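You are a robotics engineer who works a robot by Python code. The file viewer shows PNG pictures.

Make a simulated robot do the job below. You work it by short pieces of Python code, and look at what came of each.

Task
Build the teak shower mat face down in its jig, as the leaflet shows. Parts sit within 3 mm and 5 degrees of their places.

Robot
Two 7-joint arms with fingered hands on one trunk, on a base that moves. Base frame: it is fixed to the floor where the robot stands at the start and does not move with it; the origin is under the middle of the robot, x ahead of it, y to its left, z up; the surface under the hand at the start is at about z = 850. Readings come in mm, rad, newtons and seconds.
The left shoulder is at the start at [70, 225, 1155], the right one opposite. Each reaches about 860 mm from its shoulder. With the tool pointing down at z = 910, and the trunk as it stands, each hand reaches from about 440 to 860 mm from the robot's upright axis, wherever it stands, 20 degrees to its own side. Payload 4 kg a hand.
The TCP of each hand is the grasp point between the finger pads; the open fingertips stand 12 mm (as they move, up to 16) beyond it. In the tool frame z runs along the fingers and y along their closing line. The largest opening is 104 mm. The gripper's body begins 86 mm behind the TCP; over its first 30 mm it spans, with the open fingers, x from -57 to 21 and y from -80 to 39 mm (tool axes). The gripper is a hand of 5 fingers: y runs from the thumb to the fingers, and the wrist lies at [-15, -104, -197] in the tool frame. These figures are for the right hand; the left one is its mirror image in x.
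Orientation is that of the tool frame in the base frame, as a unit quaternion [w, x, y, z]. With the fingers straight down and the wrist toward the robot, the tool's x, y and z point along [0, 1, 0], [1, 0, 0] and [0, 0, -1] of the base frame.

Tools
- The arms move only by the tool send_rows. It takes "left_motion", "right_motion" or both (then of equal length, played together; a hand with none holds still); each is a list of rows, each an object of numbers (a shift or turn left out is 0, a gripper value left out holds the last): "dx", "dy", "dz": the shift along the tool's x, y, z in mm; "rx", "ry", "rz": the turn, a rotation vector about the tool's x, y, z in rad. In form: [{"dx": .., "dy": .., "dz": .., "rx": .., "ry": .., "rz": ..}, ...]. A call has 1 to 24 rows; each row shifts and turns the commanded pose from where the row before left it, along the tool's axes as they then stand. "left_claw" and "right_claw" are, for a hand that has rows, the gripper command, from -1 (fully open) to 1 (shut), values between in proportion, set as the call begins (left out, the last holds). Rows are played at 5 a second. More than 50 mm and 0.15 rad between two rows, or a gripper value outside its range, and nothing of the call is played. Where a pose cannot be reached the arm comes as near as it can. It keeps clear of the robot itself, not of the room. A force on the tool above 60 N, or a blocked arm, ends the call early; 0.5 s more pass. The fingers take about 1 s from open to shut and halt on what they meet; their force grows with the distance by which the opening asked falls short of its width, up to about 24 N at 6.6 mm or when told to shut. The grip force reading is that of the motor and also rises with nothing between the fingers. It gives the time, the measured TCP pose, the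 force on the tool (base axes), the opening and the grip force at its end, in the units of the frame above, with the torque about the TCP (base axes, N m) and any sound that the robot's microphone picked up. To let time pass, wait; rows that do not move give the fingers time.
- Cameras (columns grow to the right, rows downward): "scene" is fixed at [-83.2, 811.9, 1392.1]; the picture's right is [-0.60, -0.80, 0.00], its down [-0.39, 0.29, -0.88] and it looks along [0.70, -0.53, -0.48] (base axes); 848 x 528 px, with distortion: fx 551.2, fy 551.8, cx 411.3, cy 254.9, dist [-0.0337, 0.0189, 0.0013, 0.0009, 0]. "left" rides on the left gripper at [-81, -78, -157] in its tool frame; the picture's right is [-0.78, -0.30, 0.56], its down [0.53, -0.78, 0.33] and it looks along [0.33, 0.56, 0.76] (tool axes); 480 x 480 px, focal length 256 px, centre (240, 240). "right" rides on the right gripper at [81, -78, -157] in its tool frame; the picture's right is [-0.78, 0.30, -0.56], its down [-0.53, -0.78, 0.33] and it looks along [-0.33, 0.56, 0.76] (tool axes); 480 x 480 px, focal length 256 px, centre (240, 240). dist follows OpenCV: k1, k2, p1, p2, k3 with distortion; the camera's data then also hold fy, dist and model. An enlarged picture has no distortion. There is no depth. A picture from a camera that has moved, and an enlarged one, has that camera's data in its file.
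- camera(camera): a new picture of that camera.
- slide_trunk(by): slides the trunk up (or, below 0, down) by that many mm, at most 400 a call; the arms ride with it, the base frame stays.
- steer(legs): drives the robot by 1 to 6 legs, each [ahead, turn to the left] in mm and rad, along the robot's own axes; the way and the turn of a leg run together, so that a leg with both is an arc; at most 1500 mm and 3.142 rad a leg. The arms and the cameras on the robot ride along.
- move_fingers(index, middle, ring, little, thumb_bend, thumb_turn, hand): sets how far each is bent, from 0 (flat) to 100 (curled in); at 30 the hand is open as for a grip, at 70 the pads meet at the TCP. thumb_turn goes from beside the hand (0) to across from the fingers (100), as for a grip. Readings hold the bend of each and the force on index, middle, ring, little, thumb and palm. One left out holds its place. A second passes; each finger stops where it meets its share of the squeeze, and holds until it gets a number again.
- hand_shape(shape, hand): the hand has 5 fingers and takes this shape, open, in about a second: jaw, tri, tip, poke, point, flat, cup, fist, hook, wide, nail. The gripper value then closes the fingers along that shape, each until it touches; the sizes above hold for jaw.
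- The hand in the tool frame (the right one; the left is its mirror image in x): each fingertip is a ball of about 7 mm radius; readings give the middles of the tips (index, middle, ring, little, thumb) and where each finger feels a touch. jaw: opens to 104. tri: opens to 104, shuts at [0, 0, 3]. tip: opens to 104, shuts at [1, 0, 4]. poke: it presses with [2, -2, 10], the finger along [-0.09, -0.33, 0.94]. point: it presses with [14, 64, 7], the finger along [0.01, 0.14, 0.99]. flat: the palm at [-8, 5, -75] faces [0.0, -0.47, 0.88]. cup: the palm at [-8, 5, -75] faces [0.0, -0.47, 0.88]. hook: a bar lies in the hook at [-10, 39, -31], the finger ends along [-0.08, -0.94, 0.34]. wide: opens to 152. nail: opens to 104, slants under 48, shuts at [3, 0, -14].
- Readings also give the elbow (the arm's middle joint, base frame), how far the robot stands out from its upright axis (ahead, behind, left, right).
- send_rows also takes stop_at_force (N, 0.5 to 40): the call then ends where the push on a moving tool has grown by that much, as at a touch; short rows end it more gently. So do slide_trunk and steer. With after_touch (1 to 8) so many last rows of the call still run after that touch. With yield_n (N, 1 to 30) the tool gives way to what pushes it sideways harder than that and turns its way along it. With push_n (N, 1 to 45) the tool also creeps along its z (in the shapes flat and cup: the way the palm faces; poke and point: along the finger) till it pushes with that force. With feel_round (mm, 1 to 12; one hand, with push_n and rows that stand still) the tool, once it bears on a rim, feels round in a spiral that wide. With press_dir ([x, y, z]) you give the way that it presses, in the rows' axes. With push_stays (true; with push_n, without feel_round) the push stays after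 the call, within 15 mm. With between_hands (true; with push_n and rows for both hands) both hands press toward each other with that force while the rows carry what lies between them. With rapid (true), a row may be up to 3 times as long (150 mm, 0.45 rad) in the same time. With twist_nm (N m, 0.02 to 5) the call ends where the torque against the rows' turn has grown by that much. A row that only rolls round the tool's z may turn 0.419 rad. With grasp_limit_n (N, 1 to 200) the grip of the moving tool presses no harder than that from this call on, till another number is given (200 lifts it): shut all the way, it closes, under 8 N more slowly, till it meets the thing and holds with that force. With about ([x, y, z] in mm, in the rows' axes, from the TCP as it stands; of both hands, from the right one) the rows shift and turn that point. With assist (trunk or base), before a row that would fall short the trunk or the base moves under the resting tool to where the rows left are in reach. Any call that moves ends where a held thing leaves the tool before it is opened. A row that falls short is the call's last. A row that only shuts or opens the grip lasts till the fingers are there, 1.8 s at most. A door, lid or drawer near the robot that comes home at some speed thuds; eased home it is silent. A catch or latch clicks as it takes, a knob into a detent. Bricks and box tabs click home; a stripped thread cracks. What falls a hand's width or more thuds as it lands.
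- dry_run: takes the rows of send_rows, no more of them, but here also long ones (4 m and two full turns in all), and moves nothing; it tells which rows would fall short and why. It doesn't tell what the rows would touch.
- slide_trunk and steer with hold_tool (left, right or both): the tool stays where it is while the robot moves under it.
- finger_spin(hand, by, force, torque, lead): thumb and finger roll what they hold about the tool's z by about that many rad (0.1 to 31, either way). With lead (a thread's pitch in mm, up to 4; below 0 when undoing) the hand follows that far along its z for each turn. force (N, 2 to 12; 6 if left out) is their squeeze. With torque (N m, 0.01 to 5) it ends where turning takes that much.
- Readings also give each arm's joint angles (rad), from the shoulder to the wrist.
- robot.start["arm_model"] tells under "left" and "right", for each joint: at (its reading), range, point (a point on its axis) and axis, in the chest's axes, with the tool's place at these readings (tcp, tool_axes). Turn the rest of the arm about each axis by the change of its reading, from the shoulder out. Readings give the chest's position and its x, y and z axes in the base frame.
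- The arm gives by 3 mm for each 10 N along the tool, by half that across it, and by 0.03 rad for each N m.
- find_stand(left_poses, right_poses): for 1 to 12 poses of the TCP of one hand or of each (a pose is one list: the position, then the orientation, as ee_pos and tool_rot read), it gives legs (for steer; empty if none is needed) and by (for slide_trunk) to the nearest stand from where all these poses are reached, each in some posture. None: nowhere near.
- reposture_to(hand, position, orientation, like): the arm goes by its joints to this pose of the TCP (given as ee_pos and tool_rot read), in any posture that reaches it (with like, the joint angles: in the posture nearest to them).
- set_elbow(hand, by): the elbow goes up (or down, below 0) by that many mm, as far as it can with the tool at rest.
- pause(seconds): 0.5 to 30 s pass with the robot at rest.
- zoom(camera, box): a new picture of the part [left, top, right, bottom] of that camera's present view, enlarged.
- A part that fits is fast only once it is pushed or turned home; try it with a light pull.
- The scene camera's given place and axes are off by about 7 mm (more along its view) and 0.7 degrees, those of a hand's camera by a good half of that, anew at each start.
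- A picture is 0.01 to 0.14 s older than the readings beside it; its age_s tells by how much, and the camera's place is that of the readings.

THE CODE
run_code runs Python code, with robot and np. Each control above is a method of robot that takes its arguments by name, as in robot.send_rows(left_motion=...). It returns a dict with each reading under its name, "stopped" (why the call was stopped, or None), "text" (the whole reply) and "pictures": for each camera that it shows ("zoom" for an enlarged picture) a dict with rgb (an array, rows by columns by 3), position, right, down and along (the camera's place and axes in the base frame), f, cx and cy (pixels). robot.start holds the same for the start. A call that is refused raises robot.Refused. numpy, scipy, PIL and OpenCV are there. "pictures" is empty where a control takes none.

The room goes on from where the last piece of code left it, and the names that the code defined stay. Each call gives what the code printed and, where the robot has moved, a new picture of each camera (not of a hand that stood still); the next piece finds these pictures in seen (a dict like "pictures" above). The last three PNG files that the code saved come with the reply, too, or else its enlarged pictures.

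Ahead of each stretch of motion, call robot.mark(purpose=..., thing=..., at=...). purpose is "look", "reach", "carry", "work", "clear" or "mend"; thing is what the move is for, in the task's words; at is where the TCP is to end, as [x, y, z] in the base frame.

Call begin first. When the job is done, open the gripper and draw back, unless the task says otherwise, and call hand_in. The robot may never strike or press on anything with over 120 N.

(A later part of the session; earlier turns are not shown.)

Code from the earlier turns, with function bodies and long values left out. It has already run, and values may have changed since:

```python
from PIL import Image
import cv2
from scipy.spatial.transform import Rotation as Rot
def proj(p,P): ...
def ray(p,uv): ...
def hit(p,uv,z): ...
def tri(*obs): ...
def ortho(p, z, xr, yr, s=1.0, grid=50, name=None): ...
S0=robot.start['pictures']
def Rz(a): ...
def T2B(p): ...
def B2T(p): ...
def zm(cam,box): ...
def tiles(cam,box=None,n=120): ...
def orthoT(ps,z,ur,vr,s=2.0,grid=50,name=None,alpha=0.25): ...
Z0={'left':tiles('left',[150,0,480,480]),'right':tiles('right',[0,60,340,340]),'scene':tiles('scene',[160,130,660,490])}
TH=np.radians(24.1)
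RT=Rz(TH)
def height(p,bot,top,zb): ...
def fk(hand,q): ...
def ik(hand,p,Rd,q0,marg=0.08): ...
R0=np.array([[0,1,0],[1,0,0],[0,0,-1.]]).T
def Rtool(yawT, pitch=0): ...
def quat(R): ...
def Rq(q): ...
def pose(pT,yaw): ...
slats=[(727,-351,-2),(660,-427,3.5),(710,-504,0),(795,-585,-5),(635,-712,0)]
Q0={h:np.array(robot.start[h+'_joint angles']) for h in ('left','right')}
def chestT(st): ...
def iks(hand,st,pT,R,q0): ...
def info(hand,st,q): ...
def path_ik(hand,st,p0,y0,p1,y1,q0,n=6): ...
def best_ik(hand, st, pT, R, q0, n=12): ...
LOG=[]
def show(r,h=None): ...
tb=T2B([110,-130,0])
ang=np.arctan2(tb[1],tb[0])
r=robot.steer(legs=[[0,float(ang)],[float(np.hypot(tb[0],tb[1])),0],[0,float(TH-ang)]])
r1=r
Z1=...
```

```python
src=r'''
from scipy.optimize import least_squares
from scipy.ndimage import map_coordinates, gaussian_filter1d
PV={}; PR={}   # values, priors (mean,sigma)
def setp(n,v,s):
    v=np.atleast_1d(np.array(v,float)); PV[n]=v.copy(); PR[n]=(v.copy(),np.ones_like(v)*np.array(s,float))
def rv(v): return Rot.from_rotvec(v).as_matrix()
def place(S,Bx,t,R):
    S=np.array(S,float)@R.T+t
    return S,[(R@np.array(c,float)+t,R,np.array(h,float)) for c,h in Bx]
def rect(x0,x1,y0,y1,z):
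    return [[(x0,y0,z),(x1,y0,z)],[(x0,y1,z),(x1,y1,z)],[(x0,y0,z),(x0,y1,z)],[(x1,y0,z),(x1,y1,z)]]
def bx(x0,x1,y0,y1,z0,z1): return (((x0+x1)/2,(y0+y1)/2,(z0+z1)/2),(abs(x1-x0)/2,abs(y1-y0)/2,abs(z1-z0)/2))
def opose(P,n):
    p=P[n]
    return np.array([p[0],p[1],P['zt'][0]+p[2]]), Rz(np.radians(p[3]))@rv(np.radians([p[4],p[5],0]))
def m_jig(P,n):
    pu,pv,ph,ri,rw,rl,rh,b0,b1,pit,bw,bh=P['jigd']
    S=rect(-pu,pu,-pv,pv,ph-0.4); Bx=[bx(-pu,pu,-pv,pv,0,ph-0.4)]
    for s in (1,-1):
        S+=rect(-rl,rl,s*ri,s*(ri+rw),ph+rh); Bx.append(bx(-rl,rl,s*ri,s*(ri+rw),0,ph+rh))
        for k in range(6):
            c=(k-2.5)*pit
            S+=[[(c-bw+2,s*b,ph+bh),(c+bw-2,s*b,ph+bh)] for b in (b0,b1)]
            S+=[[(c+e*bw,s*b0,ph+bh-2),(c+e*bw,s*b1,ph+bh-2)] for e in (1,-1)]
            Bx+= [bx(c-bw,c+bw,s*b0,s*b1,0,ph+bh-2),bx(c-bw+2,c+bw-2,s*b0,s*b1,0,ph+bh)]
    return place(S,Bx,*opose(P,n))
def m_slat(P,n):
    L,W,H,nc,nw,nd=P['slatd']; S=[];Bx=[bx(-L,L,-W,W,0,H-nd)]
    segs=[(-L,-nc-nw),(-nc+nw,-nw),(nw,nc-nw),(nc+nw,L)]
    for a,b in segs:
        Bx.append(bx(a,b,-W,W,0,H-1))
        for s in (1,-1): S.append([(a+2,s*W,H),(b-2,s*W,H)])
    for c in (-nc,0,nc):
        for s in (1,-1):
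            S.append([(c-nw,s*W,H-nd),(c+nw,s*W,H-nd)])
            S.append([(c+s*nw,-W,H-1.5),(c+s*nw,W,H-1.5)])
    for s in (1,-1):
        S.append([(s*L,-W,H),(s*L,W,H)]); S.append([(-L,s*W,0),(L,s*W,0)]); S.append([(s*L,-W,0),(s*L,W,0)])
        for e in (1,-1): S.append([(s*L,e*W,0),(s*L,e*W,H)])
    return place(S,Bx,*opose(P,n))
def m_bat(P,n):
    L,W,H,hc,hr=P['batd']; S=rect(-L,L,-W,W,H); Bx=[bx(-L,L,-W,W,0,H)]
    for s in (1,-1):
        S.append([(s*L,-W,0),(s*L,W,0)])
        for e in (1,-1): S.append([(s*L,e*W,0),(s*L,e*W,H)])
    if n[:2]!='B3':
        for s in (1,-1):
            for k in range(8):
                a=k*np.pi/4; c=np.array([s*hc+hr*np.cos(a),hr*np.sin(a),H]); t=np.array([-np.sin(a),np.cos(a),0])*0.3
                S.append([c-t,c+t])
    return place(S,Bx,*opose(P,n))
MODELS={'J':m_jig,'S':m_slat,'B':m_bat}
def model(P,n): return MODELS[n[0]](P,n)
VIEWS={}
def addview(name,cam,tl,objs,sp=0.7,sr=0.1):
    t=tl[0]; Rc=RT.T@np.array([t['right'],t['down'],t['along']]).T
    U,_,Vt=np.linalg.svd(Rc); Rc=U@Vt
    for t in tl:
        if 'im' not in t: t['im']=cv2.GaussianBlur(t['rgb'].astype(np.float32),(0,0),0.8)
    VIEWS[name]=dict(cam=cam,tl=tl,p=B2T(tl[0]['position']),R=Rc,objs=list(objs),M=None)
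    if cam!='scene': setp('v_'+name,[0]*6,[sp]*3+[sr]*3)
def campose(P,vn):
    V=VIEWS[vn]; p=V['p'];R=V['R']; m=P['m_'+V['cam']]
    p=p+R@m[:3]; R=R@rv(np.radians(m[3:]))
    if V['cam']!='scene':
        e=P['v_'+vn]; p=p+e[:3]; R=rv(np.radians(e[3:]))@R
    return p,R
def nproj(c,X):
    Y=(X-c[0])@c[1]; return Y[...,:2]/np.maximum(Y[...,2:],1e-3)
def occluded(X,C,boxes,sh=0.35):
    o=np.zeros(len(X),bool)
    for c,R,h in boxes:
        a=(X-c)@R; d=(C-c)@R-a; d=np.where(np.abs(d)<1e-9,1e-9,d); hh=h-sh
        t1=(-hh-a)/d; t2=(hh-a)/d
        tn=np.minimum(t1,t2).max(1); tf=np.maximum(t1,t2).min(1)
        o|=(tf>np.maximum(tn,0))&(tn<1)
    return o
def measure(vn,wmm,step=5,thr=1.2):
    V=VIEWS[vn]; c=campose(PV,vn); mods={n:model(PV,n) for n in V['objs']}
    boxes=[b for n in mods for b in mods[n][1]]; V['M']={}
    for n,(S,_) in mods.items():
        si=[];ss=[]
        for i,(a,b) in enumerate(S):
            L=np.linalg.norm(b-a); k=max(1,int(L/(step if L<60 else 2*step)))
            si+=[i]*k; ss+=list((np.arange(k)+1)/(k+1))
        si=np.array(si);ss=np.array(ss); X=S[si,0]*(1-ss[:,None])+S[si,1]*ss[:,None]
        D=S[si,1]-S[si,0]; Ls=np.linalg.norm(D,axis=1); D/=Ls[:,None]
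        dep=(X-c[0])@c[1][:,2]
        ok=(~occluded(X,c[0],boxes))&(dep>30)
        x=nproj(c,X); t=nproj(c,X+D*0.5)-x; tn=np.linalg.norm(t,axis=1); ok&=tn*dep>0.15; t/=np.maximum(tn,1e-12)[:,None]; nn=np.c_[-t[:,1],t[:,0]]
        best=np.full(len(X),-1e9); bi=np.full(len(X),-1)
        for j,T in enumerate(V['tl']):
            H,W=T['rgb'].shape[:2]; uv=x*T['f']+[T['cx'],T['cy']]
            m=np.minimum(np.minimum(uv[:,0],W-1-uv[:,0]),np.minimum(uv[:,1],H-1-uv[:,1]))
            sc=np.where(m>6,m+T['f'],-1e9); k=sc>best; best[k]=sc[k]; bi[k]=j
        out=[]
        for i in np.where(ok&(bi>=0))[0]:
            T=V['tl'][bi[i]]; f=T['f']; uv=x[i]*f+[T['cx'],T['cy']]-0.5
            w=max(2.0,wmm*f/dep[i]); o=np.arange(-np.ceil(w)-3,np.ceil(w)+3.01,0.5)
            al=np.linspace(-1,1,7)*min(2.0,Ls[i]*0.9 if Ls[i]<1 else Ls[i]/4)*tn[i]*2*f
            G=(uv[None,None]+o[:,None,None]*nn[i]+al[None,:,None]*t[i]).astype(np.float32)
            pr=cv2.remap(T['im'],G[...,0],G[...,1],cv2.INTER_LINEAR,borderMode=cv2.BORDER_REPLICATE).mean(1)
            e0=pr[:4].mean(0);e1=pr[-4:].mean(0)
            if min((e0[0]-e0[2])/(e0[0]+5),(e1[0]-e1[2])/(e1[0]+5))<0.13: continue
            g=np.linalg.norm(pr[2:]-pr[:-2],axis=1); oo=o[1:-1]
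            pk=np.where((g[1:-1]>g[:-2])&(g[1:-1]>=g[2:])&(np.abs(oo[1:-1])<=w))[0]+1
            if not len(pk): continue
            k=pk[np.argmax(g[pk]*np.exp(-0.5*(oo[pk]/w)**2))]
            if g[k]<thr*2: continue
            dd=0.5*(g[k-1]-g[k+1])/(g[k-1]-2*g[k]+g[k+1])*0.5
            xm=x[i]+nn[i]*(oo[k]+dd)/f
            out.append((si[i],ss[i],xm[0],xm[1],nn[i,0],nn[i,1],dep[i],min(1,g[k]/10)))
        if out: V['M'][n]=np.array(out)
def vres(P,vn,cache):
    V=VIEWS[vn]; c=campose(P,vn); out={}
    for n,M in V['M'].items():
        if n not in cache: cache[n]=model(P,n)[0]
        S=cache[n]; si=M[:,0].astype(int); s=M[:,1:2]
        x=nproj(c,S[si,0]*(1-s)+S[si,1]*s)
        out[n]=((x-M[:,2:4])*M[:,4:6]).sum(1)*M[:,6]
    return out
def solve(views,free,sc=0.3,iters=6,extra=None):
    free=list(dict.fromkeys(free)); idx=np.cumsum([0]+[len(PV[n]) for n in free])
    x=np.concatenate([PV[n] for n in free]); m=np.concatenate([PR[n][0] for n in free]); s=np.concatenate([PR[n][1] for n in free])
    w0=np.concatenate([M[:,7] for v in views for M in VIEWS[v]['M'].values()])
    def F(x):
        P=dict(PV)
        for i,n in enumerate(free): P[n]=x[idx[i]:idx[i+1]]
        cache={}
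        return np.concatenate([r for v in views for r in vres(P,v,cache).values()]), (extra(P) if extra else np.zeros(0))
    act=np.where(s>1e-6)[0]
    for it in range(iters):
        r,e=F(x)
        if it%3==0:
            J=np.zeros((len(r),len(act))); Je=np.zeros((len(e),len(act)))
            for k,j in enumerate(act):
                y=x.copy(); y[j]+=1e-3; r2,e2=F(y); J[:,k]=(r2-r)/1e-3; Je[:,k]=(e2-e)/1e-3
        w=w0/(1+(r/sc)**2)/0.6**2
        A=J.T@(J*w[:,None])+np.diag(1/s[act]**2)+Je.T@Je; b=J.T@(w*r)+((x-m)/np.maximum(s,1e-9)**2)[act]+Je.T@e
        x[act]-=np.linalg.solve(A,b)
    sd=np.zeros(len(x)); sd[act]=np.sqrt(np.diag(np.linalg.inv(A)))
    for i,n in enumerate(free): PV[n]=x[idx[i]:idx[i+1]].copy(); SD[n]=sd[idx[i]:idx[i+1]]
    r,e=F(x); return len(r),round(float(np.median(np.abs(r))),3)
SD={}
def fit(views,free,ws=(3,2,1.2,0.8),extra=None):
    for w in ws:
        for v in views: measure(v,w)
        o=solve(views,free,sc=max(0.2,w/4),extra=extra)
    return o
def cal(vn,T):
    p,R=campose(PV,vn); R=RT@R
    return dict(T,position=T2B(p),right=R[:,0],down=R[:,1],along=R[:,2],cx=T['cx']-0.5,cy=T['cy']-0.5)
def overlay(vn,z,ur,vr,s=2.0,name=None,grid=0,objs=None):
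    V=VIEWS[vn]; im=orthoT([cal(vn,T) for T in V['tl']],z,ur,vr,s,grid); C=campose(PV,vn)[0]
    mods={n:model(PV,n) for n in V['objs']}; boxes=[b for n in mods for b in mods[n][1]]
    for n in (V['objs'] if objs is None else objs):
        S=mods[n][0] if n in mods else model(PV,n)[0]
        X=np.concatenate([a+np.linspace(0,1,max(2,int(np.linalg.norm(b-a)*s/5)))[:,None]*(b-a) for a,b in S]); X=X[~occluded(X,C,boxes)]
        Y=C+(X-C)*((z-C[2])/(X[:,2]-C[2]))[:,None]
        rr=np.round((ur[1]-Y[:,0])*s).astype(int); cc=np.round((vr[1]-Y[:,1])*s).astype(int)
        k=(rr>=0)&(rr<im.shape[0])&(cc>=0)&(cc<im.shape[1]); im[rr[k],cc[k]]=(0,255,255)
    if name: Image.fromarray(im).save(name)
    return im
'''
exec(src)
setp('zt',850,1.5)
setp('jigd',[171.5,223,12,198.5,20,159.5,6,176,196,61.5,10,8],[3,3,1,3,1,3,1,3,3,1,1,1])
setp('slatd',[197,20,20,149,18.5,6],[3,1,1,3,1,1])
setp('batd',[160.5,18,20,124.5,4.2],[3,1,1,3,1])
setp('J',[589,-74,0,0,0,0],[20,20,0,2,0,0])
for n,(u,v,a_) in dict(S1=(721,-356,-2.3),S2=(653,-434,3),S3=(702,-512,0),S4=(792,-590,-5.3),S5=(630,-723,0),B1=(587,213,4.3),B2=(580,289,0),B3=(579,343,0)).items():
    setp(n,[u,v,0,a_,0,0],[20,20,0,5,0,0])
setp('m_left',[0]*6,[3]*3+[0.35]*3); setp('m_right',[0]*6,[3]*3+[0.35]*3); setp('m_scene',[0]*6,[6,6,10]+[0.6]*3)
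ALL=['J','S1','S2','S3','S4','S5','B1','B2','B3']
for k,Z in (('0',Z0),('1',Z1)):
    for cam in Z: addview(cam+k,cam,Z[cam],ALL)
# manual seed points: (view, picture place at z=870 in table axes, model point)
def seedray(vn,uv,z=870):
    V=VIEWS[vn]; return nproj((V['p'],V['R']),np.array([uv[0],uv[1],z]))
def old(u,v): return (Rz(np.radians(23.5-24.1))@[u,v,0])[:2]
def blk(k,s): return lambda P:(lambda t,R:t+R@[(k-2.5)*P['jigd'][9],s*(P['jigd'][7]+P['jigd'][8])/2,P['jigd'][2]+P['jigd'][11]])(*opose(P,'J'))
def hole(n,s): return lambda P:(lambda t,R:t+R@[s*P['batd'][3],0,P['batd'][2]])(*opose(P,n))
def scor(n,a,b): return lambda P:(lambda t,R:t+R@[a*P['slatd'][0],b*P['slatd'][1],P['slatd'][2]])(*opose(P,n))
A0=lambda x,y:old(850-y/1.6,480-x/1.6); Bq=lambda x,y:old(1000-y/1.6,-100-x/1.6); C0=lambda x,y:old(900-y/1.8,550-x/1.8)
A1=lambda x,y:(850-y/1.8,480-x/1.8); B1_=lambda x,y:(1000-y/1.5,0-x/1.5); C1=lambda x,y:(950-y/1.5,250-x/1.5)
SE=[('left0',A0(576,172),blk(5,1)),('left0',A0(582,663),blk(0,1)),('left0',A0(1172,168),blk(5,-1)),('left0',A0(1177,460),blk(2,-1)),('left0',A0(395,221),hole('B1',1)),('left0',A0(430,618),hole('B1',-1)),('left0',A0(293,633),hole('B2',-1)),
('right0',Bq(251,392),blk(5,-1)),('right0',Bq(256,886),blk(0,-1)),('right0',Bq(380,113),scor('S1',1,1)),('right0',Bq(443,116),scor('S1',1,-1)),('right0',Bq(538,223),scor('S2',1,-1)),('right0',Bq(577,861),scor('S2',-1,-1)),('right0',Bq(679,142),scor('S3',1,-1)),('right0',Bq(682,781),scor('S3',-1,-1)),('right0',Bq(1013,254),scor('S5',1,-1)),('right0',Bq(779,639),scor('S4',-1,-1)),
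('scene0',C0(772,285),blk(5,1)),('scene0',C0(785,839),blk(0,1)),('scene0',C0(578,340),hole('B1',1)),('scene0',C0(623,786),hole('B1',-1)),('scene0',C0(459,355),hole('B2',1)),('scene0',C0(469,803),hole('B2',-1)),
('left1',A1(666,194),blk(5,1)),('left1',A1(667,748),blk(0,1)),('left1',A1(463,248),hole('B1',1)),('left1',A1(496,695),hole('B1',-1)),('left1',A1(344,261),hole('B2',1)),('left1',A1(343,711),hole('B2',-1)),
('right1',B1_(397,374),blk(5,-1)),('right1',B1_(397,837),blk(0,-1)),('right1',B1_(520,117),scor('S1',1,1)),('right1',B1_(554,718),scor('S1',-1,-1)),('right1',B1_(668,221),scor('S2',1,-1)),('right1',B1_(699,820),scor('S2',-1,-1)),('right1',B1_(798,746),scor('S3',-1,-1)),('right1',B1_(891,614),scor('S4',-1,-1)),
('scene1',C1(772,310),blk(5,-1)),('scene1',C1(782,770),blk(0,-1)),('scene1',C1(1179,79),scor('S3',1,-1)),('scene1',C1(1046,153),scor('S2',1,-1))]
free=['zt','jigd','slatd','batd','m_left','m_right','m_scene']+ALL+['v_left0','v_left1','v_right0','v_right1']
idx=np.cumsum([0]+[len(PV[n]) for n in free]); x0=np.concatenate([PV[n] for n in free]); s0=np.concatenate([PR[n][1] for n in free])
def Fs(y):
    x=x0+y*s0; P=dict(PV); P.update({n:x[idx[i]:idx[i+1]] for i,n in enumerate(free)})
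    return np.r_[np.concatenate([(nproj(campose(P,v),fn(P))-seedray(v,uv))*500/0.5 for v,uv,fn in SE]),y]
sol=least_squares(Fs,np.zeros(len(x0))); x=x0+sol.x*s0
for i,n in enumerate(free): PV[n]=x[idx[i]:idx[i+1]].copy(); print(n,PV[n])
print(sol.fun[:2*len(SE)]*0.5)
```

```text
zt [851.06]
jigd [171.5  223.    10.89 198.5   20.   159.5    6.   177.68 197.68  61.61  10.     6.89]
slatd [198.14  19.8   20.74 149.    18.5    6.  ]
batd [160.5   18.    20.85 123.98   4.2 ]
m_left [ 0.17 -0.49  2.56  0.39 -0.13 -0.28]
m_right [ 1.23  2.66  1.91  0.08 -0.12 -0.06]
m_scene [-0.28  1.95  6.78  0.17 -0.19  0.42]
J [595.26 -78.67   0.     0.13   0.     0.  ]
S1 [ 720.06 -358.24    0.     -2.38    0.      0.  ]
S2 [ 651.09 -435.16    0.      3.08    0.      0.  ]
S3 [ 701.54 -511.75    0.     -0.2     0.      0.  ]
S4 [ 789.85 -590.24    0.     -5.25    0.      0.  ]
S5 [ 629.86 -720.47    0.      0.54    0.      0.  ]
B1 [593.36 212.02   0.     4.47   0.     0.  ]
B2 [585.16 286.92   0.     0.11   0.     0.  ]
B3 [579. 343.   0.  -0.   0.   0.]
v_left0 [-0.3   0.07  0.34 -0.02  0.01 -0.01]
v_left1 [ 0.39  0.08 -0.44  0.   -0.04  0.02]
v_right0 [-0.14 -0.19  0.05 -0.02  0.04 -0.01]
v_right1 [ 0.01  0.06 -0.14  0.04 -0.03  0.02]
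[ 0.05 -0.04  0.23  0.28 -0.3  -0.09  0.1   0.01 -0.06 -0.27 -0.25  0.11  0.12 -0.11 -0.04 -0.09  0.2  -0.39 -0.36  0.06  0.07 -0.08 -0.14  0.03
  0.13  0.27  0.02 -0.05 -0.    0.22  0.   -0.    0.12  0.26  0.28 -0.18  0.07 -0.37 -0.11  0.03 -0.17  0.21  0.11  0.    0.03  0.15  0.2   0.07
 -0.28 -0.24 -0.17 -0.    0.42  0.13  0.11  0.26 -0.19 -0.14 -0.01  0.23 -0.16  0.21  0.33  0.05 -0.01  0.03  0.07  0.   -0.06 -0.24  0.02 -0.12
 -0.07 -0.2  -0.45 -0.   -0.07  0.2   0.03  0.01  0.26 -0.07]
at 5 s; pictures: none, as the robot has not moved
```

```python
PV['B3'][:2]=[584,340.5]; PV['jigd'][3]=200; PV['jigd'][1]=227; PV['jigd'][5]=160; PV['jigd'][0]=173; PV['slatd'][3]=149
V0=['left0','left1','right0','right1','scene0','scene1']
import time; t0=time.time()
print(fit(V0,free,ws=(2.5,1.5,1.0,0.7)),time.time()-t0)
for n in free: print(n,PV[n],SD[n])
overlay('left1',870,(400,780),(60,380),3,name='a.png');overlay('right1',870,(400,930),(-560,-220),2.2,name='b.png');overlay('scene0',870,(400,780),(60,390),3,name='c.png');
```

```text
(5498, 0.079) 10.046988248825073
zt [851.55] [1.31]
jigd [174.23 229.05  11.3  199.79  20.12 159.51   6.21 177.45 197.49  61.82  10.2    6.21] [0.55 0.72 0.14 0.63 0.1  0.51 0.11 0.56 0.62 0.19 0.06 0.1 ]
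slatd [199.39  19.87  19.38 149.85  18.43   6.93] [0.63 0.07 0.09 0.47 0.07 0.06]
batd [159.44  17.85  20.85 123.7    4.34] [0.51 0.06 0.16 0.4  0.07]
m_left [ 0.76 -0.74  2.95  0.47 -0.21 -0.26] [1.48 1.47 1.47 0.13 0.1  0.15]
m_right [-0.99  2.78  1.62  0.17  0.12 -0.09] [1.9  1.66 1.44 0.13 0.1  0.15]
m_scene [ 1.02  2.82 10.39  0.24 -0.28  0.53] [2.54 1.3  2.84 0.02 0.16 0.09]
J [596.2  -78.58   0.     0.08   0.     0.  ] [1.6  1.61 0.   0.18 0.   0.  ]
S1 [ 722.2  -358.25    0.     -2.54    0.      0.  ] [2.26 2.21 0.   0.19 0.   0.  ]
S2 [ 653.35 -435.87    0.      3.09    0.      0.  ] [2.36 2.29 0.   0.19 0.   0.  ]
S3 [ 703.39 -512.81    0.     -0.28    0.      0.  ] [2.6  2.53 0.   0.19 0.   0.  ]
S4 [ 792.99 -592.91    0.     -5.63    0.      0.  ] [2.92 2.83 0.   0.19 0.   0.  ]
S5 [ 632.36 -722.      0.      0.15    0.      0.  ] [3.1  3.   0.   0.19 0.   0.  ]
B1 [593.84 211.34   0.     4.45   0.     0.  ] [1.5  1.57 0.   0.19 0.   0.  ]
B2 [585.93 286.21   0.     0.09   0.     0.  ] [1.56 1.64 0.   0.19 0.   0.  ]
B3 [584.69 340.19   0.     0.09   0.     0.  ] [1.63 1.71 0.   0.19 0.   0.  ]
v_left0 [-0.16  0.08  0.18 -0.01 -0.02 -0.02] [0.59 0.58 0.51 0.07 0.08 0.07]
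v_left1 [ 0.28 -0.01 -0.31 -0.01 -0.03  0.02] [0.59 0.58 0.51 0.07 0.08 0.07]
v_right0 [-0.17 -0.17  0.27  0.02  0.06 -0.05] [0.58 0.57 0.52 0.07 0.07 0.07]
v_right1 [-0.    0.15 -0.41 -0.   -0.07  0.05] [0.58 0.57 0.52 0.07 0.07 0.07]
at 5 s; pictures: a.png, b.png, c.png
```

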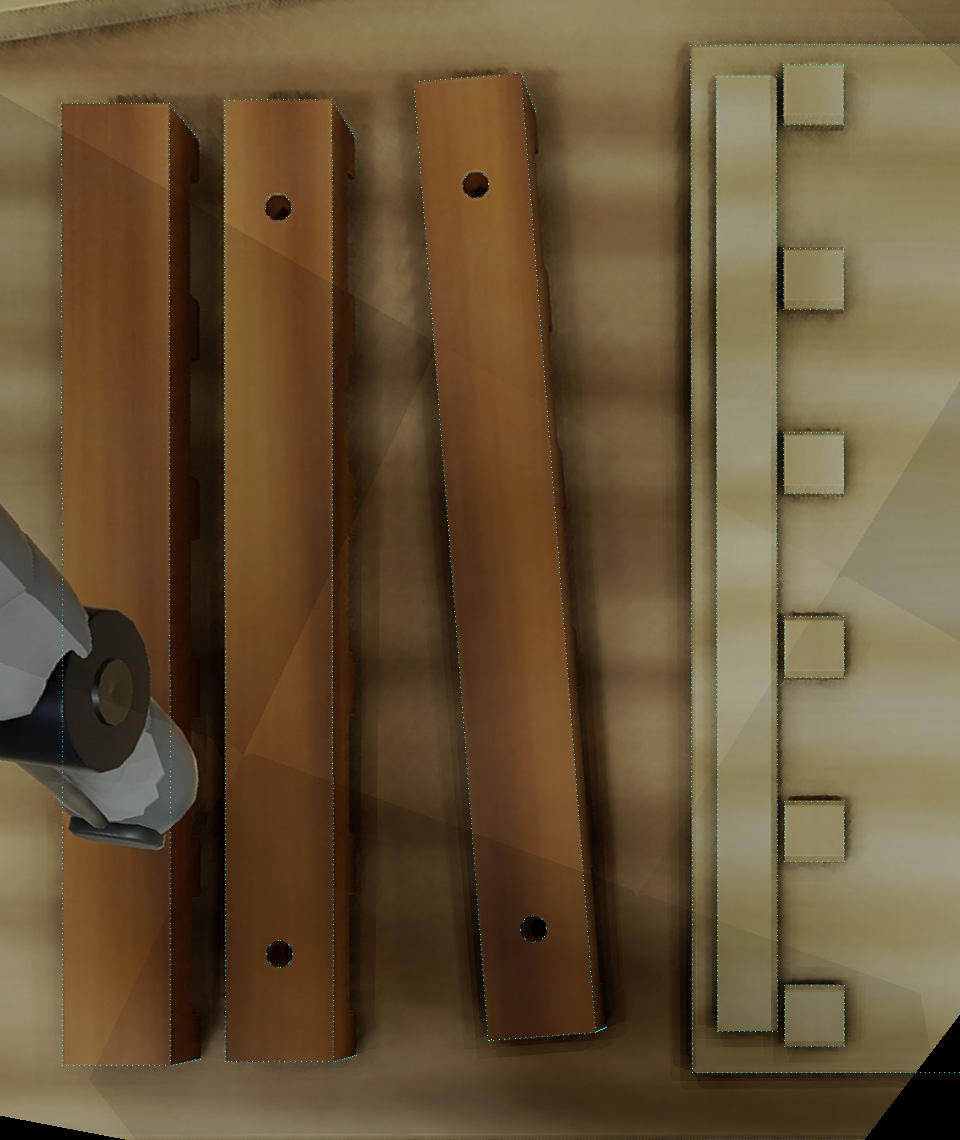

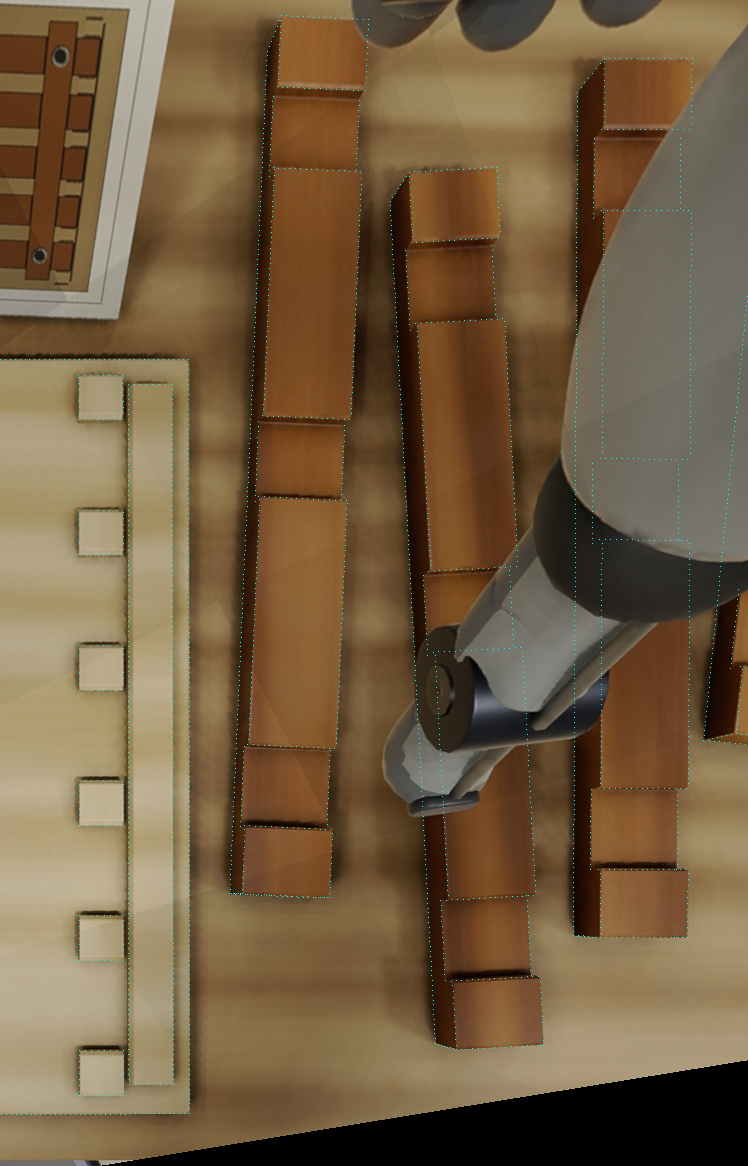

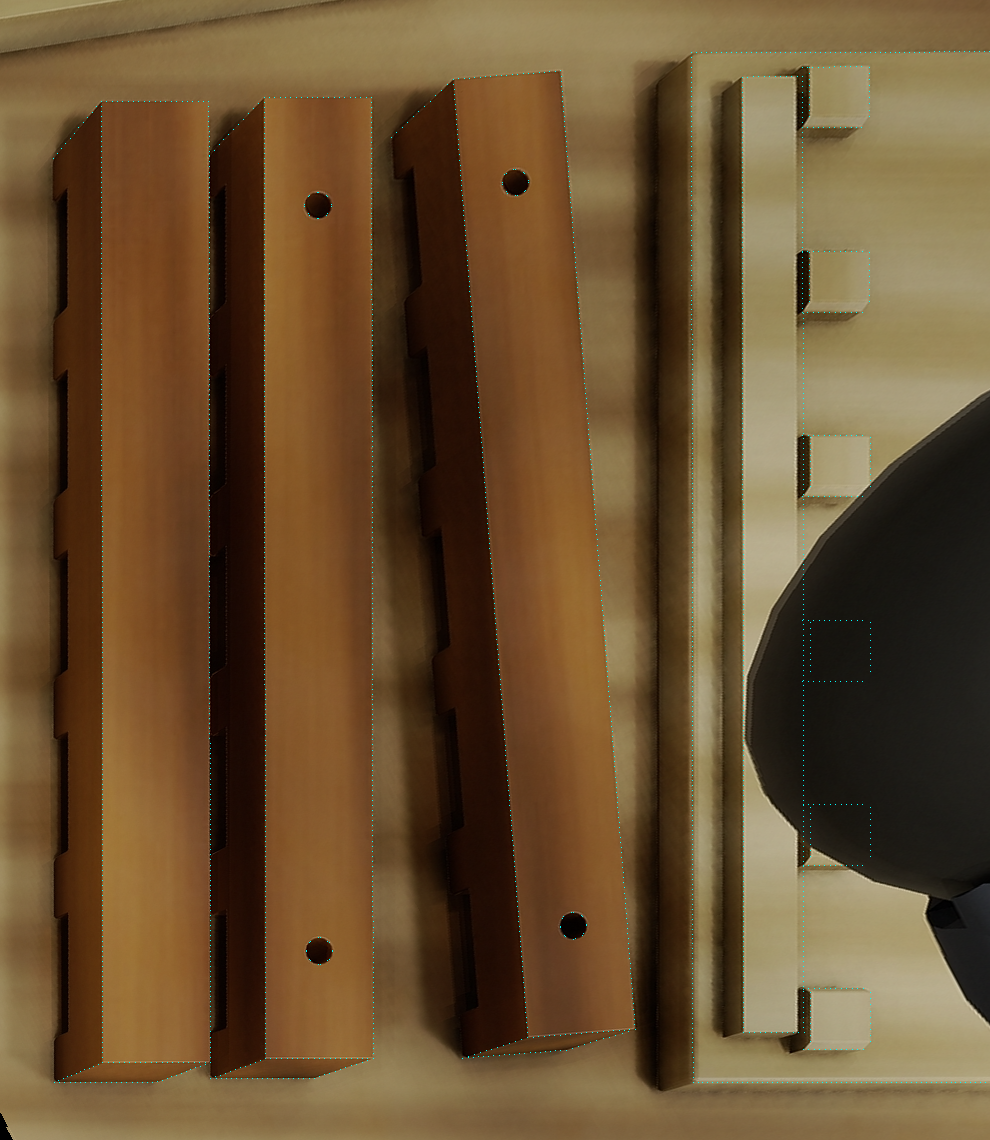

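```python
PV['jigd'][3]=201.3; PV['jigd'][4]=18.6; PR['jigd'][0][:]=PV['jigd']
PR['jigd'][0][9]=62; PR['jigd'][1][9]=0.02; PR['slatd'][0][0]=200; PR['slatd'][1][0]=0.05; PR['batd'][0][0]=160; PR['batd'][1][0]=0.05
print(fit(V0,free,ws=(0.7,0.6)))
for n in free: print(n,PV[n])
pr=cal('right1',r1['pictures']['right']); ps=cal('scene1',r1['pictures']['scene']); pl=cal('left1',r1['pictures']['left'])
for nm,ob in dict(topR=[(ps,(371,93)),(pr,(284,118))],botR=[(ps,(431,213)),(pr,(183,237))],topL=[(ps,(227,140)),(pl,(204,69))],botL=[(ps,(311,297)),(pl,(297,203))]).items():
    X,er=tri(*ob); print(nm,B2T(X),er)
from math import comb
def R6(q): return Rz(np.radians(q[3]))@rv(np.radians([q[4],q[5],0]))@R0   # tool axes in table frame
def to6(p,R):
    M=R@R0.T; yaw=np.arctan2(M[1,0]-M[0,1],M[0,0]+M[1,1]); t=Rot.from_matrix(Rz(-yaw)@M).as_rotvec()
    return np.r_[p,np.degrees([yaw,t[0],t[1]])]
def meas6(r,h): return to6(B2T(r[h+'_ee_pos']),RT.T@Rq(r[h+'_tool_rot']))
def P6(*a): return np.r_[np.array(a,float),np.zeros(6-len(a))]
def bez(C,vmax=45,wmax=0.13,ramp=(2.5,3.0),n=None):
    C=np.array(C,float); k=len(C)-1; t=np.linspace(0,1,400)
    Q=sum(comb(k,i)*(t**i*(1-t)**(k-i))[:,None]*C[i] for i in range(k+1))
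    d=np.diff(Q,axis=0); s=np.r_[0,np.cumsum(np.maximum(np.linalg.norm(d[:,:3],axis=1)/vmax,np.radians(np.linalg.norm(d[:,3:],axis=1))/wmax)+1e-9)]
    for N in ([n] if n else range(1,200)):
        i=np.arange(N)+0.5; w=np.minimum(1,np.minimum(i/ramp[0],(N-i)/ramp[1]))
        if w.sum()>=s[-1]: break
    ss=np.cumsum(w)/w.sum()*s[-1]
    return [np.array([np.interp(x,s,Q[:,j]) for j in range(6)]) for x in ss]
def mkrows(q0,path):
    rows=[]; q=q0
    for q1 in path:
        R=R6(q); d=R.T@(q1[:3]-q[:3]); w=Rot.from_matrix(R.T@R6(q1)).as_rotvec()
        rows.append(dict(zip(('dx','dy','dz','rx','ry','rz'),[round(float(x),5) for x in np.r_[d,w]]))); q=q1
    return rows
def claw(op): return float(np.clip(1-op/52,-1,1))
CMD={h:meas6(r1,h) for h in ('left','right')}
for h in CMD: CMD[h][4:]=0
def play(h,path,op=None,**kw):
    global LAST
    for i in range(0,len(path),24):
        pp=path[i:i+24]; a={h+'_motion':mkrows(CMD[h],pp)}
        if op is not None: a[h+'_claw']=claw(op)
        r=robot.send_rows(**a,**kw); LAST=r; CMD[h]=np.array(pp[-1]); LOG.append((h,CMD[h].copy(),{k:v for k,v in r.items() if k!='pictures'}))
        if r['stopped']: print('STOPPED',r['stopped']); break
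    return r
def dry(h,path,q0=None):
    q0=CMD[h] if q0 is None else q0
    print(len(path),robot.dry_run(**{h+'_motion':mkrows(q0,path[-24:] if len(path)>24 else path)})['text'])
def mark(p,t,q): robot.mark(purpose=p,thing=t,at=[round(float(x),1) for x in T2B(np.array(q[:3],float))])
def rep(r,h):
    print(h,'cmd',CMD[h],'\n   meas',meas6(r,h),'F',B2T(r[h+'_contact_force']),'M',B2T(r[h+'_moment']),'\n   open',r[h+'_opening'],'ff',r[h+'_finger forces'],'tips',r[h+'_fingertips'],'t',r['t'],r['stopped'])
    for l in r['text'].split('\n'):
        if not any(l.startswith(k) for k in ('left_','right_','t:','trunk','robot x','stands','chest')): print('   ',l)
s=PV['S1']; g=P6(s[0],s[1],905,s[3]-90)
path=bez([CMD['right'],P6(680,-350,1100,-45),P6(g[0],g[1],1000,g[3]),g])
dry('right',path)
```

```text
(5554, 0.074)
zt [851.04]
jigd [174.8  229.8   11.33 202.55  18.09 160.01   6.22 178.04 198.14  62.    10.24   6.22]
slatd [200.    19.93  19.44 150.32  18.5    6.95]
batd [159.99  17.91  20.91 124.1    4.35]
m_left [ 0.18 -1.08  2.3   0.47 -0.22 -0.26]
m_right [ 0.36  2.7   1.34  0.17  0.11 -0.09]
m_scene [ 0.45  2.83  7.8   0.24 -0.28  0.53]
J [596.8  -79.08   0.     0.08   0.     0.  ]
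S1 [ 723.2  -359.63    0.     -2.54    0.      0.  ]
S2 [ 654.14 -437.5     0.      3.09    0.      0.  ]
S3 [ 704.34 -514.68    0.     -0.27    0.      0.  ]
S4 [ 794.22 -594.94    0.     -5.59    0.      0.  ]
S5 [ 633.09 -724.52    0.      0.15    0.      0.  ]
B1 [594.43 211.81   0.     4.46   0.     0.  ]
B2 [586.49 286.92   0.     0.1    0.     0.  ]
B3 [585.24 341.08   0.     0.1    0.     0.  ]
v_left0 [-0.2   0.08  0.22 -0.01 -0.01 -0.02]
v_left1 [ 0.33  0.01 -0.3  -0.   -0.03  0.02]
v_right0 [-0.24 -0.22  0.29  0.02  0.06 -0.04]
v_right1 [ 0.06  0.18 -0.38  0.   -0.08  0.05]
Traceback (most recent call last):
  File "code15", line 6, in <module>
    pr=cal('right1',r1['pictures']['right']); ps=cal('scene1',r1['pictures']['scene']); pl=cal('left1',r1['pictures']['left'])
                    ~~~~~~~~~~~~~~^^^^^^^^^
KeyError: 'right'
at 5 s; pictures: none, as the robot has not moved
```

```python
def fullcam(vn):
    V=VIEWS[vn]; return cal(vn,S0[V['cam']])
pr=fullcam('right1'); ps=fullcam('scene1'); pl=fullcam('left1')
for nm,ob in dict(topR=[(ps,(371,93)),(pr,(284,118))],botR=[(ps,(431,213)),(pr,(183,237))],topL=[(ps,(227,140)),(pl,(204,69))],botL=[(ps,(311,297)),(pl,(297,203))]).items():
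    X,er=tri(*ob); print(nm,B2T(X),er)
from math import comb
def R6(q): return Rz(np.radians(q[3]))@rv(np.radians([q[4],q[5],0]))@R0   # tool axes in table frame
def to6(p,R):
    M=R@R0.T; yaw=np.arctan2(M[1,0]-M[0,1],M[0,0]+M[1,1]); t=Rot.from_matrix(Rz(-yaw)@M).as_rotvec()
    return np.r_[p,np.degrees([yaw,t[0],t[1]])]
def meas6(r,h): return to6(B2T(r[h+'_ee_pos']),RT.T@Rq(r[h+'_tool_rot']))
def P6(*a): return np.r_[np.array(a,float),np.zeros(6-len(a))]
def bez(C,vmax=45,wmax=0.13,ramp=(2.5,3.0),n=None):
    C=np.array(C,float); k=len(C)-1; t=np.linspace(0,1,400)
    Q=sum(comb(k,i)*(t**i*(1-t)**(k-i))[:,None]*C[i] for i in range(k+1))
    d=np.diff(Q,axis=0); s=np.r_[0,np.cumsum(np.maximum(np.linalg.norm(d[:,:3],axis=1)/vmax,np.radians(np.linalg.norm(d[:,3:],axis=1))/wmax)+1e-9)]
    for N in ([n] if n else range(1,200)):
        i=np.arange(N)+0.5; w=np.minimum(1,np.minimum(i/ramp[0],(N-i)/ramp[1]))
        if w.sum()>=s[-1]: break
    ss=np.cumsum(w)/w.sum()*s[-1]
    return [np.array([np.interp(x,s,Q[:,j]) for j in range(6)]) for x in ss]
def mkrows(q0,path):
    rows=[]; q=q0
    for q1 in path:
        R=R6(q); d=R.T@(q1[:3]-q[:3]); w=Rot.from_matrix(R.T@R6(q1)).as_rotvec()
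        rows.append(dict(zip(('dx','dy','dz','rx','ry','rz'),[round(float(x),5) for x in np.r_[d,w]]))); q=q1
    return rows
def claw(op): return float(np.clip(1-op/52,-1,1))
CMD={h:meas6(r1,h) for h in ('left','right')}
for h in CMD: CMD[h][4:]=0
def play(h,path,op=None,**kw):
    global LAST
    for i in range(0,len(path),24):
        pp=path[i:i+24]; a={h+'_motion':mkrows(CMD[h],pp)}
        if op is not None: a[h+'_claw']=claw(op)
        r=robot.send_rows(**a,**kw); LAST=r; CMD[h]=np.array(pp[-1]); LOG.append((h,CMD[h].copy(),{k:v for k,v in r.items() if k!='pictures'}))
        if r['stopped']: print('STOPPED',r['stopped']); break
    return r
def dry(h,path,q0=None):
    q0=CMD[h] if q0 is None else q0
    print(len(path),robot.dry_run(**{h+'_motion':mkrows(q0,path[-24:] if len(path)>24 else path)})['text'])
def mark(p,t,q): robot.mark(purpose=p,thing=t,at=[round(float(x),1) for x in T2B(np.array(q[:3],float))])
def rep(r,h):
    print(h,'cmd',CMD[h],'\n   meas',meas6(r,h),'F',B2T(r[h+'_contact_force']),'M',B2T(r[h+'_moment']),'\n   open',r[h+'_opening'],'ff',r[h+'_finger forces'],'tips',r[h+'_fingertips'],'t',r['t'],r['stopped'])
    for l in r['text'].split('\n'):
        if not any(l.startswith(k) for k in ('left_','right_','t:','trunk','robot x','stands','chest')): print('   ',l)
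s=PV['S1']; g=P6(s[0],s[1],905,s[3]-90)
path=bez([CMD['right'],P6(680,-350,1100,-45),P6(g[0],g[1],1000,g[3]),g])
dry('right',path)
```

```text
topR [ 946.74 -287.86 1114.09] [2.18, 2.18]
botR [ 792.13 -280.24  853.69] [3.96, 3.96]
topL [ 963.92  132.92 1116.64] [0.34, 0.34]
botL [810.   142.13 854.9 ] [0.98, 0.98]
16 every row is in reach
right fingertips at the last pose, as now bent (base frame): [[832.0, -84.0, 902.0], [817.0, -92.0, 901.0], [801.0, -98.0, 905.0], [786.0, -102.0, 924.0], [783.0, 22.0, 903.0]]
at 5 s; pictures: scene
```

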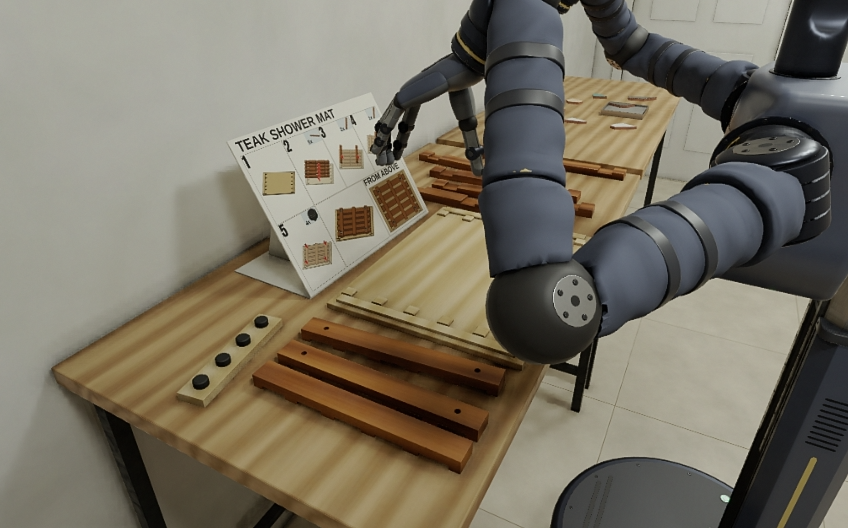

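```python
def slat_grasp(n,z,off=4):
    s=PV[n]; a=np.radians(s[3]); return P6(s[0]+off*np.cos(a),s[1]+off*np.sin(a),z,s[3]-90)
g=slat_grasp('S1',900)
path=bez([CMD['right'],P6(680,-350,1100,-45),P6(g[0],g[1],1000,g[3]),g])
mark('reach','first slat',slat_grasp('S1',865))
r=play('right',path,op=56); rep(r,'right'); print(r['pictures'].keys(), r['chest position'],r['right_joint angles'],B2T(r['right_elbow']),meas6(r,'left'))
```

```text
right cmd [ 727.19 -359.81  900.    -92.54    0.      0.  ] 
   meas [ 726.92 -361.32  900.4   -92.2    -0.02   -0.11] F [0.17 0.14 0.7 ] M [ 0.01 -0.01 -0.03] 
   open 55.2 ff [0.0, 0.0, 0.1, 0.1, 0.0, 0.0] tips [[6.2, 35.2, 4.4], [-11.4, 36.0, 3.9], [-27.0, 35.8, -0.2], [-41.6, 36.9, -12.5], [-0.2, -36.5, 3.5]] t 8.8 None
    right joints allow a turn about the tool's z of: [1.047, -2.094]
dict_keys([]) [156.8, -75.6, 1155.3] [1.7, 0.337, -2.004, 1.21, -1.735, 1.751, -0.709] [ 491.36 -453.24 1187.7 ] [ 547.8   181.1  1158.2    -0.43   -0.13    0.19]
at 9 s; pictures: scene, right
```

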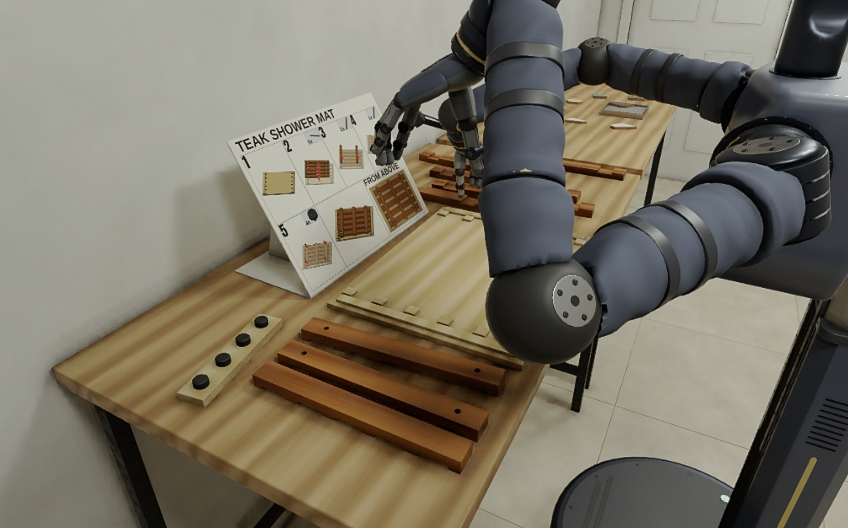

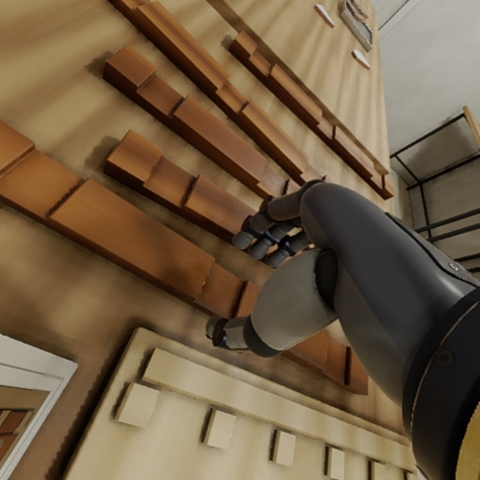

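```python
def grab(name,cam,objs,box=None,n=160):
    addview(name,cam,tiles(cam,box,n),objs); return name
grab('right2','right',ALL)
print(fit(['right2'],['v_right2','m_right'],ws=(4,3,2,1))); print(PV['v_right2'],PV['m_right'])
V0.append('right2'); free.append('v_right2')
print(fit(V0,free,ws=(1,0.6)))
for n in free: print(n,PV[n],SD[n])
overlay('right2',868,(450,950),(-760,-200),2,name='a.png')
def toolfromcam(vn,h,corr=True):
    # tool pose implied by the camera data (nominal mount)
    V=VIEWS[vn]; p=V['p'];R=V['R']
    if corr: e=PV['v_'+vn]; p=p+e[:3]; R=rv(np.radians(e[3:]))@R
    Rt=R@MNT[h][1].T; return to6(p-Rt@MNT[h][0],Rt)
MNT={}
for h,sg in (('right',1),('left',-1)):
    al=np.array([-0.3344*sg,0.5548,0.7618]); rt=np.array([-0.7765,0.2958*sg,-0.5564*sg]); M=np.array([rt,np.cross(al,rt),al]).T; U,_,Vt=np.linalg.svd(M)
    MNT[h]=(np.array([81.*sg,-78,-157]),U@Vt)
for vn,rr,h in (('right0',robot.start,'right'),('right1',r1,'right'),('right2',r,'right'),('left0',robot.start,'left'),('left1',r1,'left')):
    print(vn,meas6(rr,h),toolfromcam(vn,h,False),toolfromcam(vn,h))
z=zm('right',[190,190,330,370])
```

```text
(575, 0.244)
[-0.06  0.19 -0.06  0.01 -0.    0.02] [-0.67  3.69 -0.58 -0.01 -0.15 -0.2 ]
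(4985, 0.1)
zt [850.99] [1.21]
jigd [174.69 229.73  11.4  202.51  18.12 160.06   6.14 178.01 198.07  62.    10.24   6.14] [0.09 0.12 0.14 0.12 0.09 0.14 0.1  0.12 0.12 0.02 0.05 0.1 ]
slatd [200.    19.96  19.46 150.34  18.49   6.94] [0.05 0.04 0.07 0.08 0.05 0.05]
batd [159.99  17.91  20.9  124.11   4.35] [0.04 0.03 0.16 0.1  0.06]
m_left [ 1.32 -1.57  1.81  0.41 -0.26 -0.32] [1.16 0.98 1.24 0.1  0.09 0.11]
m_right [-0.7   3.41 -0.15 -0.01 -0.15 -0.24] [0.94 0.85 1.08 0.09 0.07 0.11]
m_scene [ 2.72  2.62  8.19  0.24 -0.37  0.49] [2.37 1.18 1.03 0.02 0.1  0.06]
J [596.48 -79.94   0.     0.18   0.     0.  ] [0.86 0.72 0.   0.12 0.   0.  ]
S1 [ 723.41 -360.21    0.     -2.45    0.      0.  ] [0.68 0.79 0.   0.12 0.   0.  ]
S2 [ 654.29 -438.11    0.      3.14    0.      0.  ] [0.7  0.77 0.   0.12 0.   0.  ]
S3 [ 704.54 -515.13    0.     -0.19    0.      0.  ] [0.76 0.81 0.   0.12 0.   0.  ]
S4 [ 794.72 -595.59    0.     -5.62    0.      0.  ] [0.86 0.9  0.   0.13 0.   0.  ]
S5 [ 633.75 -725.11    0.      0.19    0.      0.  ] [1.03 0.87 0.   0.13 0.   0.  ]
B1 [593.62 210.9    0.     4.55   0.     0.  ] [1.31 0.73 0.   0.12 0.   0.  ]
B2 [585.56 286.     0.     0.19   0.     0.  ] [1.44 0.74 0.   0.12 0.   0.  ]
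B3 [584.22 340.16   0.     0.19   0.     0.  ] [1.54 0.74 0.   0.12 0.   0.  ]
v_left0 [-0.1  -0.12  0.19 -0.01 -0.02 -0.02] [0.56 0.58 0.51 0.07 0.08 0.07]
v_left1 [ 0.14  0.08 -0.28 -0.   -0.02  0.03] [0.58 0.57 0.51 0.07 0.08 0.07]
v_right0 [-0.43  0.45  0.09 -0.07  0.07 -0.07] [0.57 0.58 0.56 0.07 0.07 0.06]
v_right1 [ 0.38 -0.3  -0.45  0.04 -0.04  0.07] [0.61 0.6  0.55 0.07 0.07 0.06]
v_right2 [-0.01 -0.04  0.28  0.02 -0.04  0.01] [0.66 0.68 0.52 0.07 0.07 0.06]
right0 [ 393.98 -322.92 1179.5   -24.1    -0.08   -0.08] [ 393.8  -321.62 1178.79  -24.06   -0.02   -0.05] [ 393.06 -321.4  1178.96  -24.12   -0.1    -0.02]
right1 [ 602.95 -272.34 1179.7    -0.59    0.03    0.16] [ 601.95 -270.83 1179.95   -0.51   -0.02    0.06] [ 602.54 -270.9  1179.49   -0.44    0.03    0.02]
right2 [ 726.92 -361.32  900.4   -92.2    -0.02   -0.11] [ 727.64 -360.62  899.6   -92.08   -0.02   -0.35] [ 727.76 -360.63  899.79  -92.07    0.02   -0.33]
left0 [ 525.14  112.8  1159.2   -24.1     0.08    0.08] [ 525.92  112.14 1159.4   -24.06   -0.01    0.06] [ 525.9   111.94 1159.62  -24.08   -0.02    0.03]
left1 [ 547.62  181.18 1158.2    -0.27    0.03    0.16] [ 548.93  179.82 1159.96   -0.49   -0.03    0.  ] [ 549.09  179.93 1159.71   -0.47   -0.03   -0.02]
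at 9 s; pictures: a.png
```

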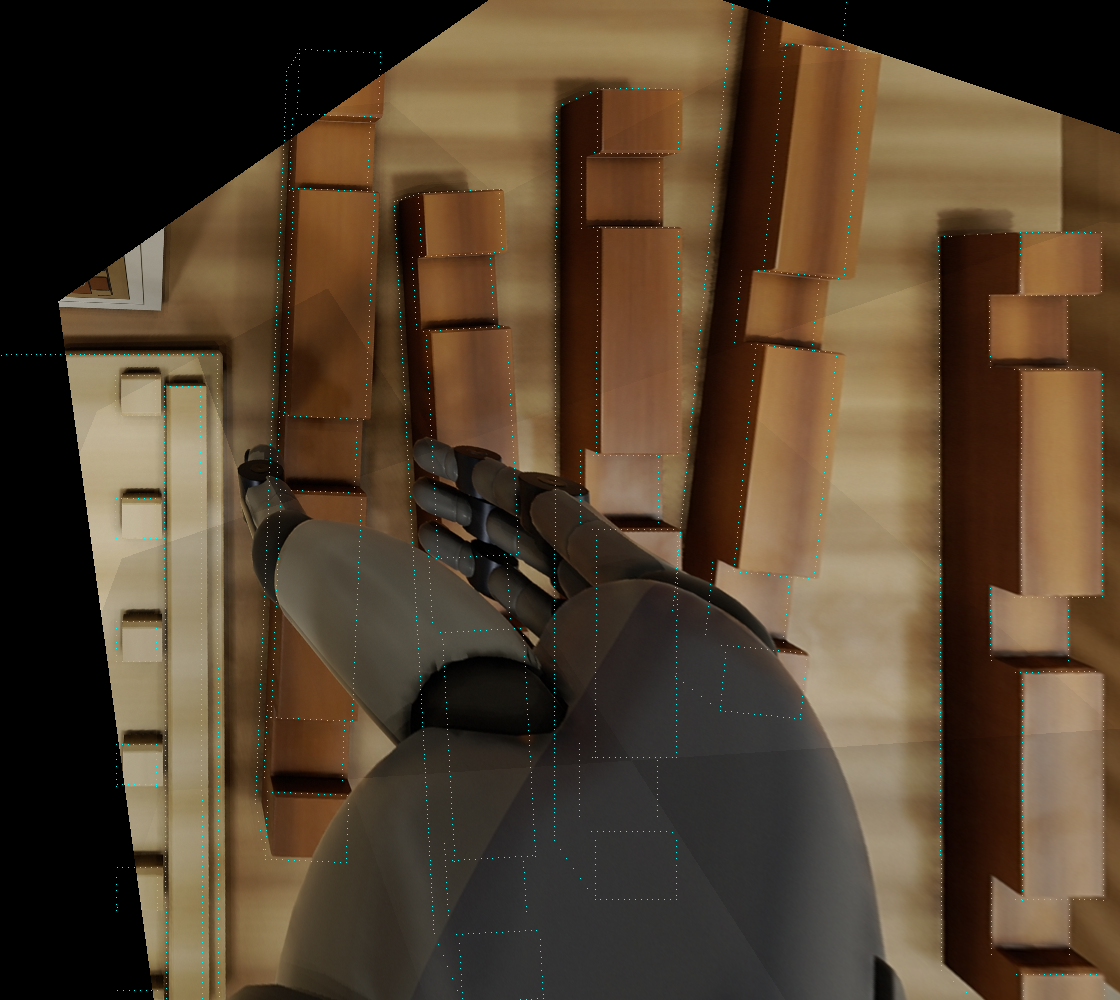

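```python
def seeds(vn,z,ur,vr,s,L):
    c=campose(PV,vn); return [(vn,nproj(c,np.array([ur[1]-y/s,vr[1]-x/s,z])),fn) for (x,y),fn in L]
def seedfit(SS,fr,sig=0.4):
    idx=np.cumsum([0]+[len(PV[n]) for n in fr]); x0=np.concatenate([PR[n][0] for n in fr]); s0=np.concatenate([PR[n][1] for n in fr]); x1=np.concatenate([PV[n] for n in fr])
    x0=np.where(s0>0,x0,x1)
    def Fs(y):
        x=x0+y*s0; P=dict(PV); P.update({n:x[idx[i]:idx[i+1]] for i,n in enumerate(fr)}); o=[]
        for v,xy,fn in SS:
            c=campose(P,v); X=fn(P); o.append((nproj(c,X)-xy)*((X-c[0])@c[1][:,2])/sig)
        return np.r_[np.concatenate(o),y]
    sol=least_squares(Fs,np.zeros(len(x0))); x=x0+sol.x*s0
    for i,n in enumerate(fr): PV[n]=x[idx[i]:idx[i+1]].copy()
    print('seed res',sol.fun[:2*len(SS)]*sig)
def jcor(a,b): return lambda P:(lambda t,R:t+R@[a*P['jigd'][0],b*P['jigd'][1],P['jigd'][2]-0.4])(*opose(P,'J'))
SS=seeds('right2',868,(450,950),(-760,-200),2,[((421,195),scor('S2',1,1)),((503,189),scor('S2',1,-1)),((603,89),scor('S3',1,1)),((682,89),scor('S3',1,-1)),((1021,233),scor('S5',1,1)),((1101,232),scor('S5',1,-1)),((272,856),scor('S1',-1,1)),((223,352),jcor(1,-1)),((141,394),blk(5,-1)),((143,765),blk(2,-1))])
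PR['v_right2'][1][:]=[10,10,10,2,2,2]
seedfit(SS,['v_right2']); print(PV['v_right2'])
print(fit(['right2'],['v_right2'],ws=(1.5,1,0.6)),PV['v_right2'])
overlay('right2',868,(450,950),(-760,-200),2,name='a.png');
```

```text
seed res [-0.31 -1.09 -0.02 -0.02 -0.32  0.56  0.19  0.4  -0.24 -0.32  0.12 -0.09 -0.45  0.53  0.32  0.3   0.57 -0.42  0.14  0.16]
[-0.44  3.33  1.7   0.04 -0.09  0.05]
(813, 0.113) [ 0.07  3.35  0.3  -0.14 -0.03 -0.05]
at 9 s; pictures: a.png
```

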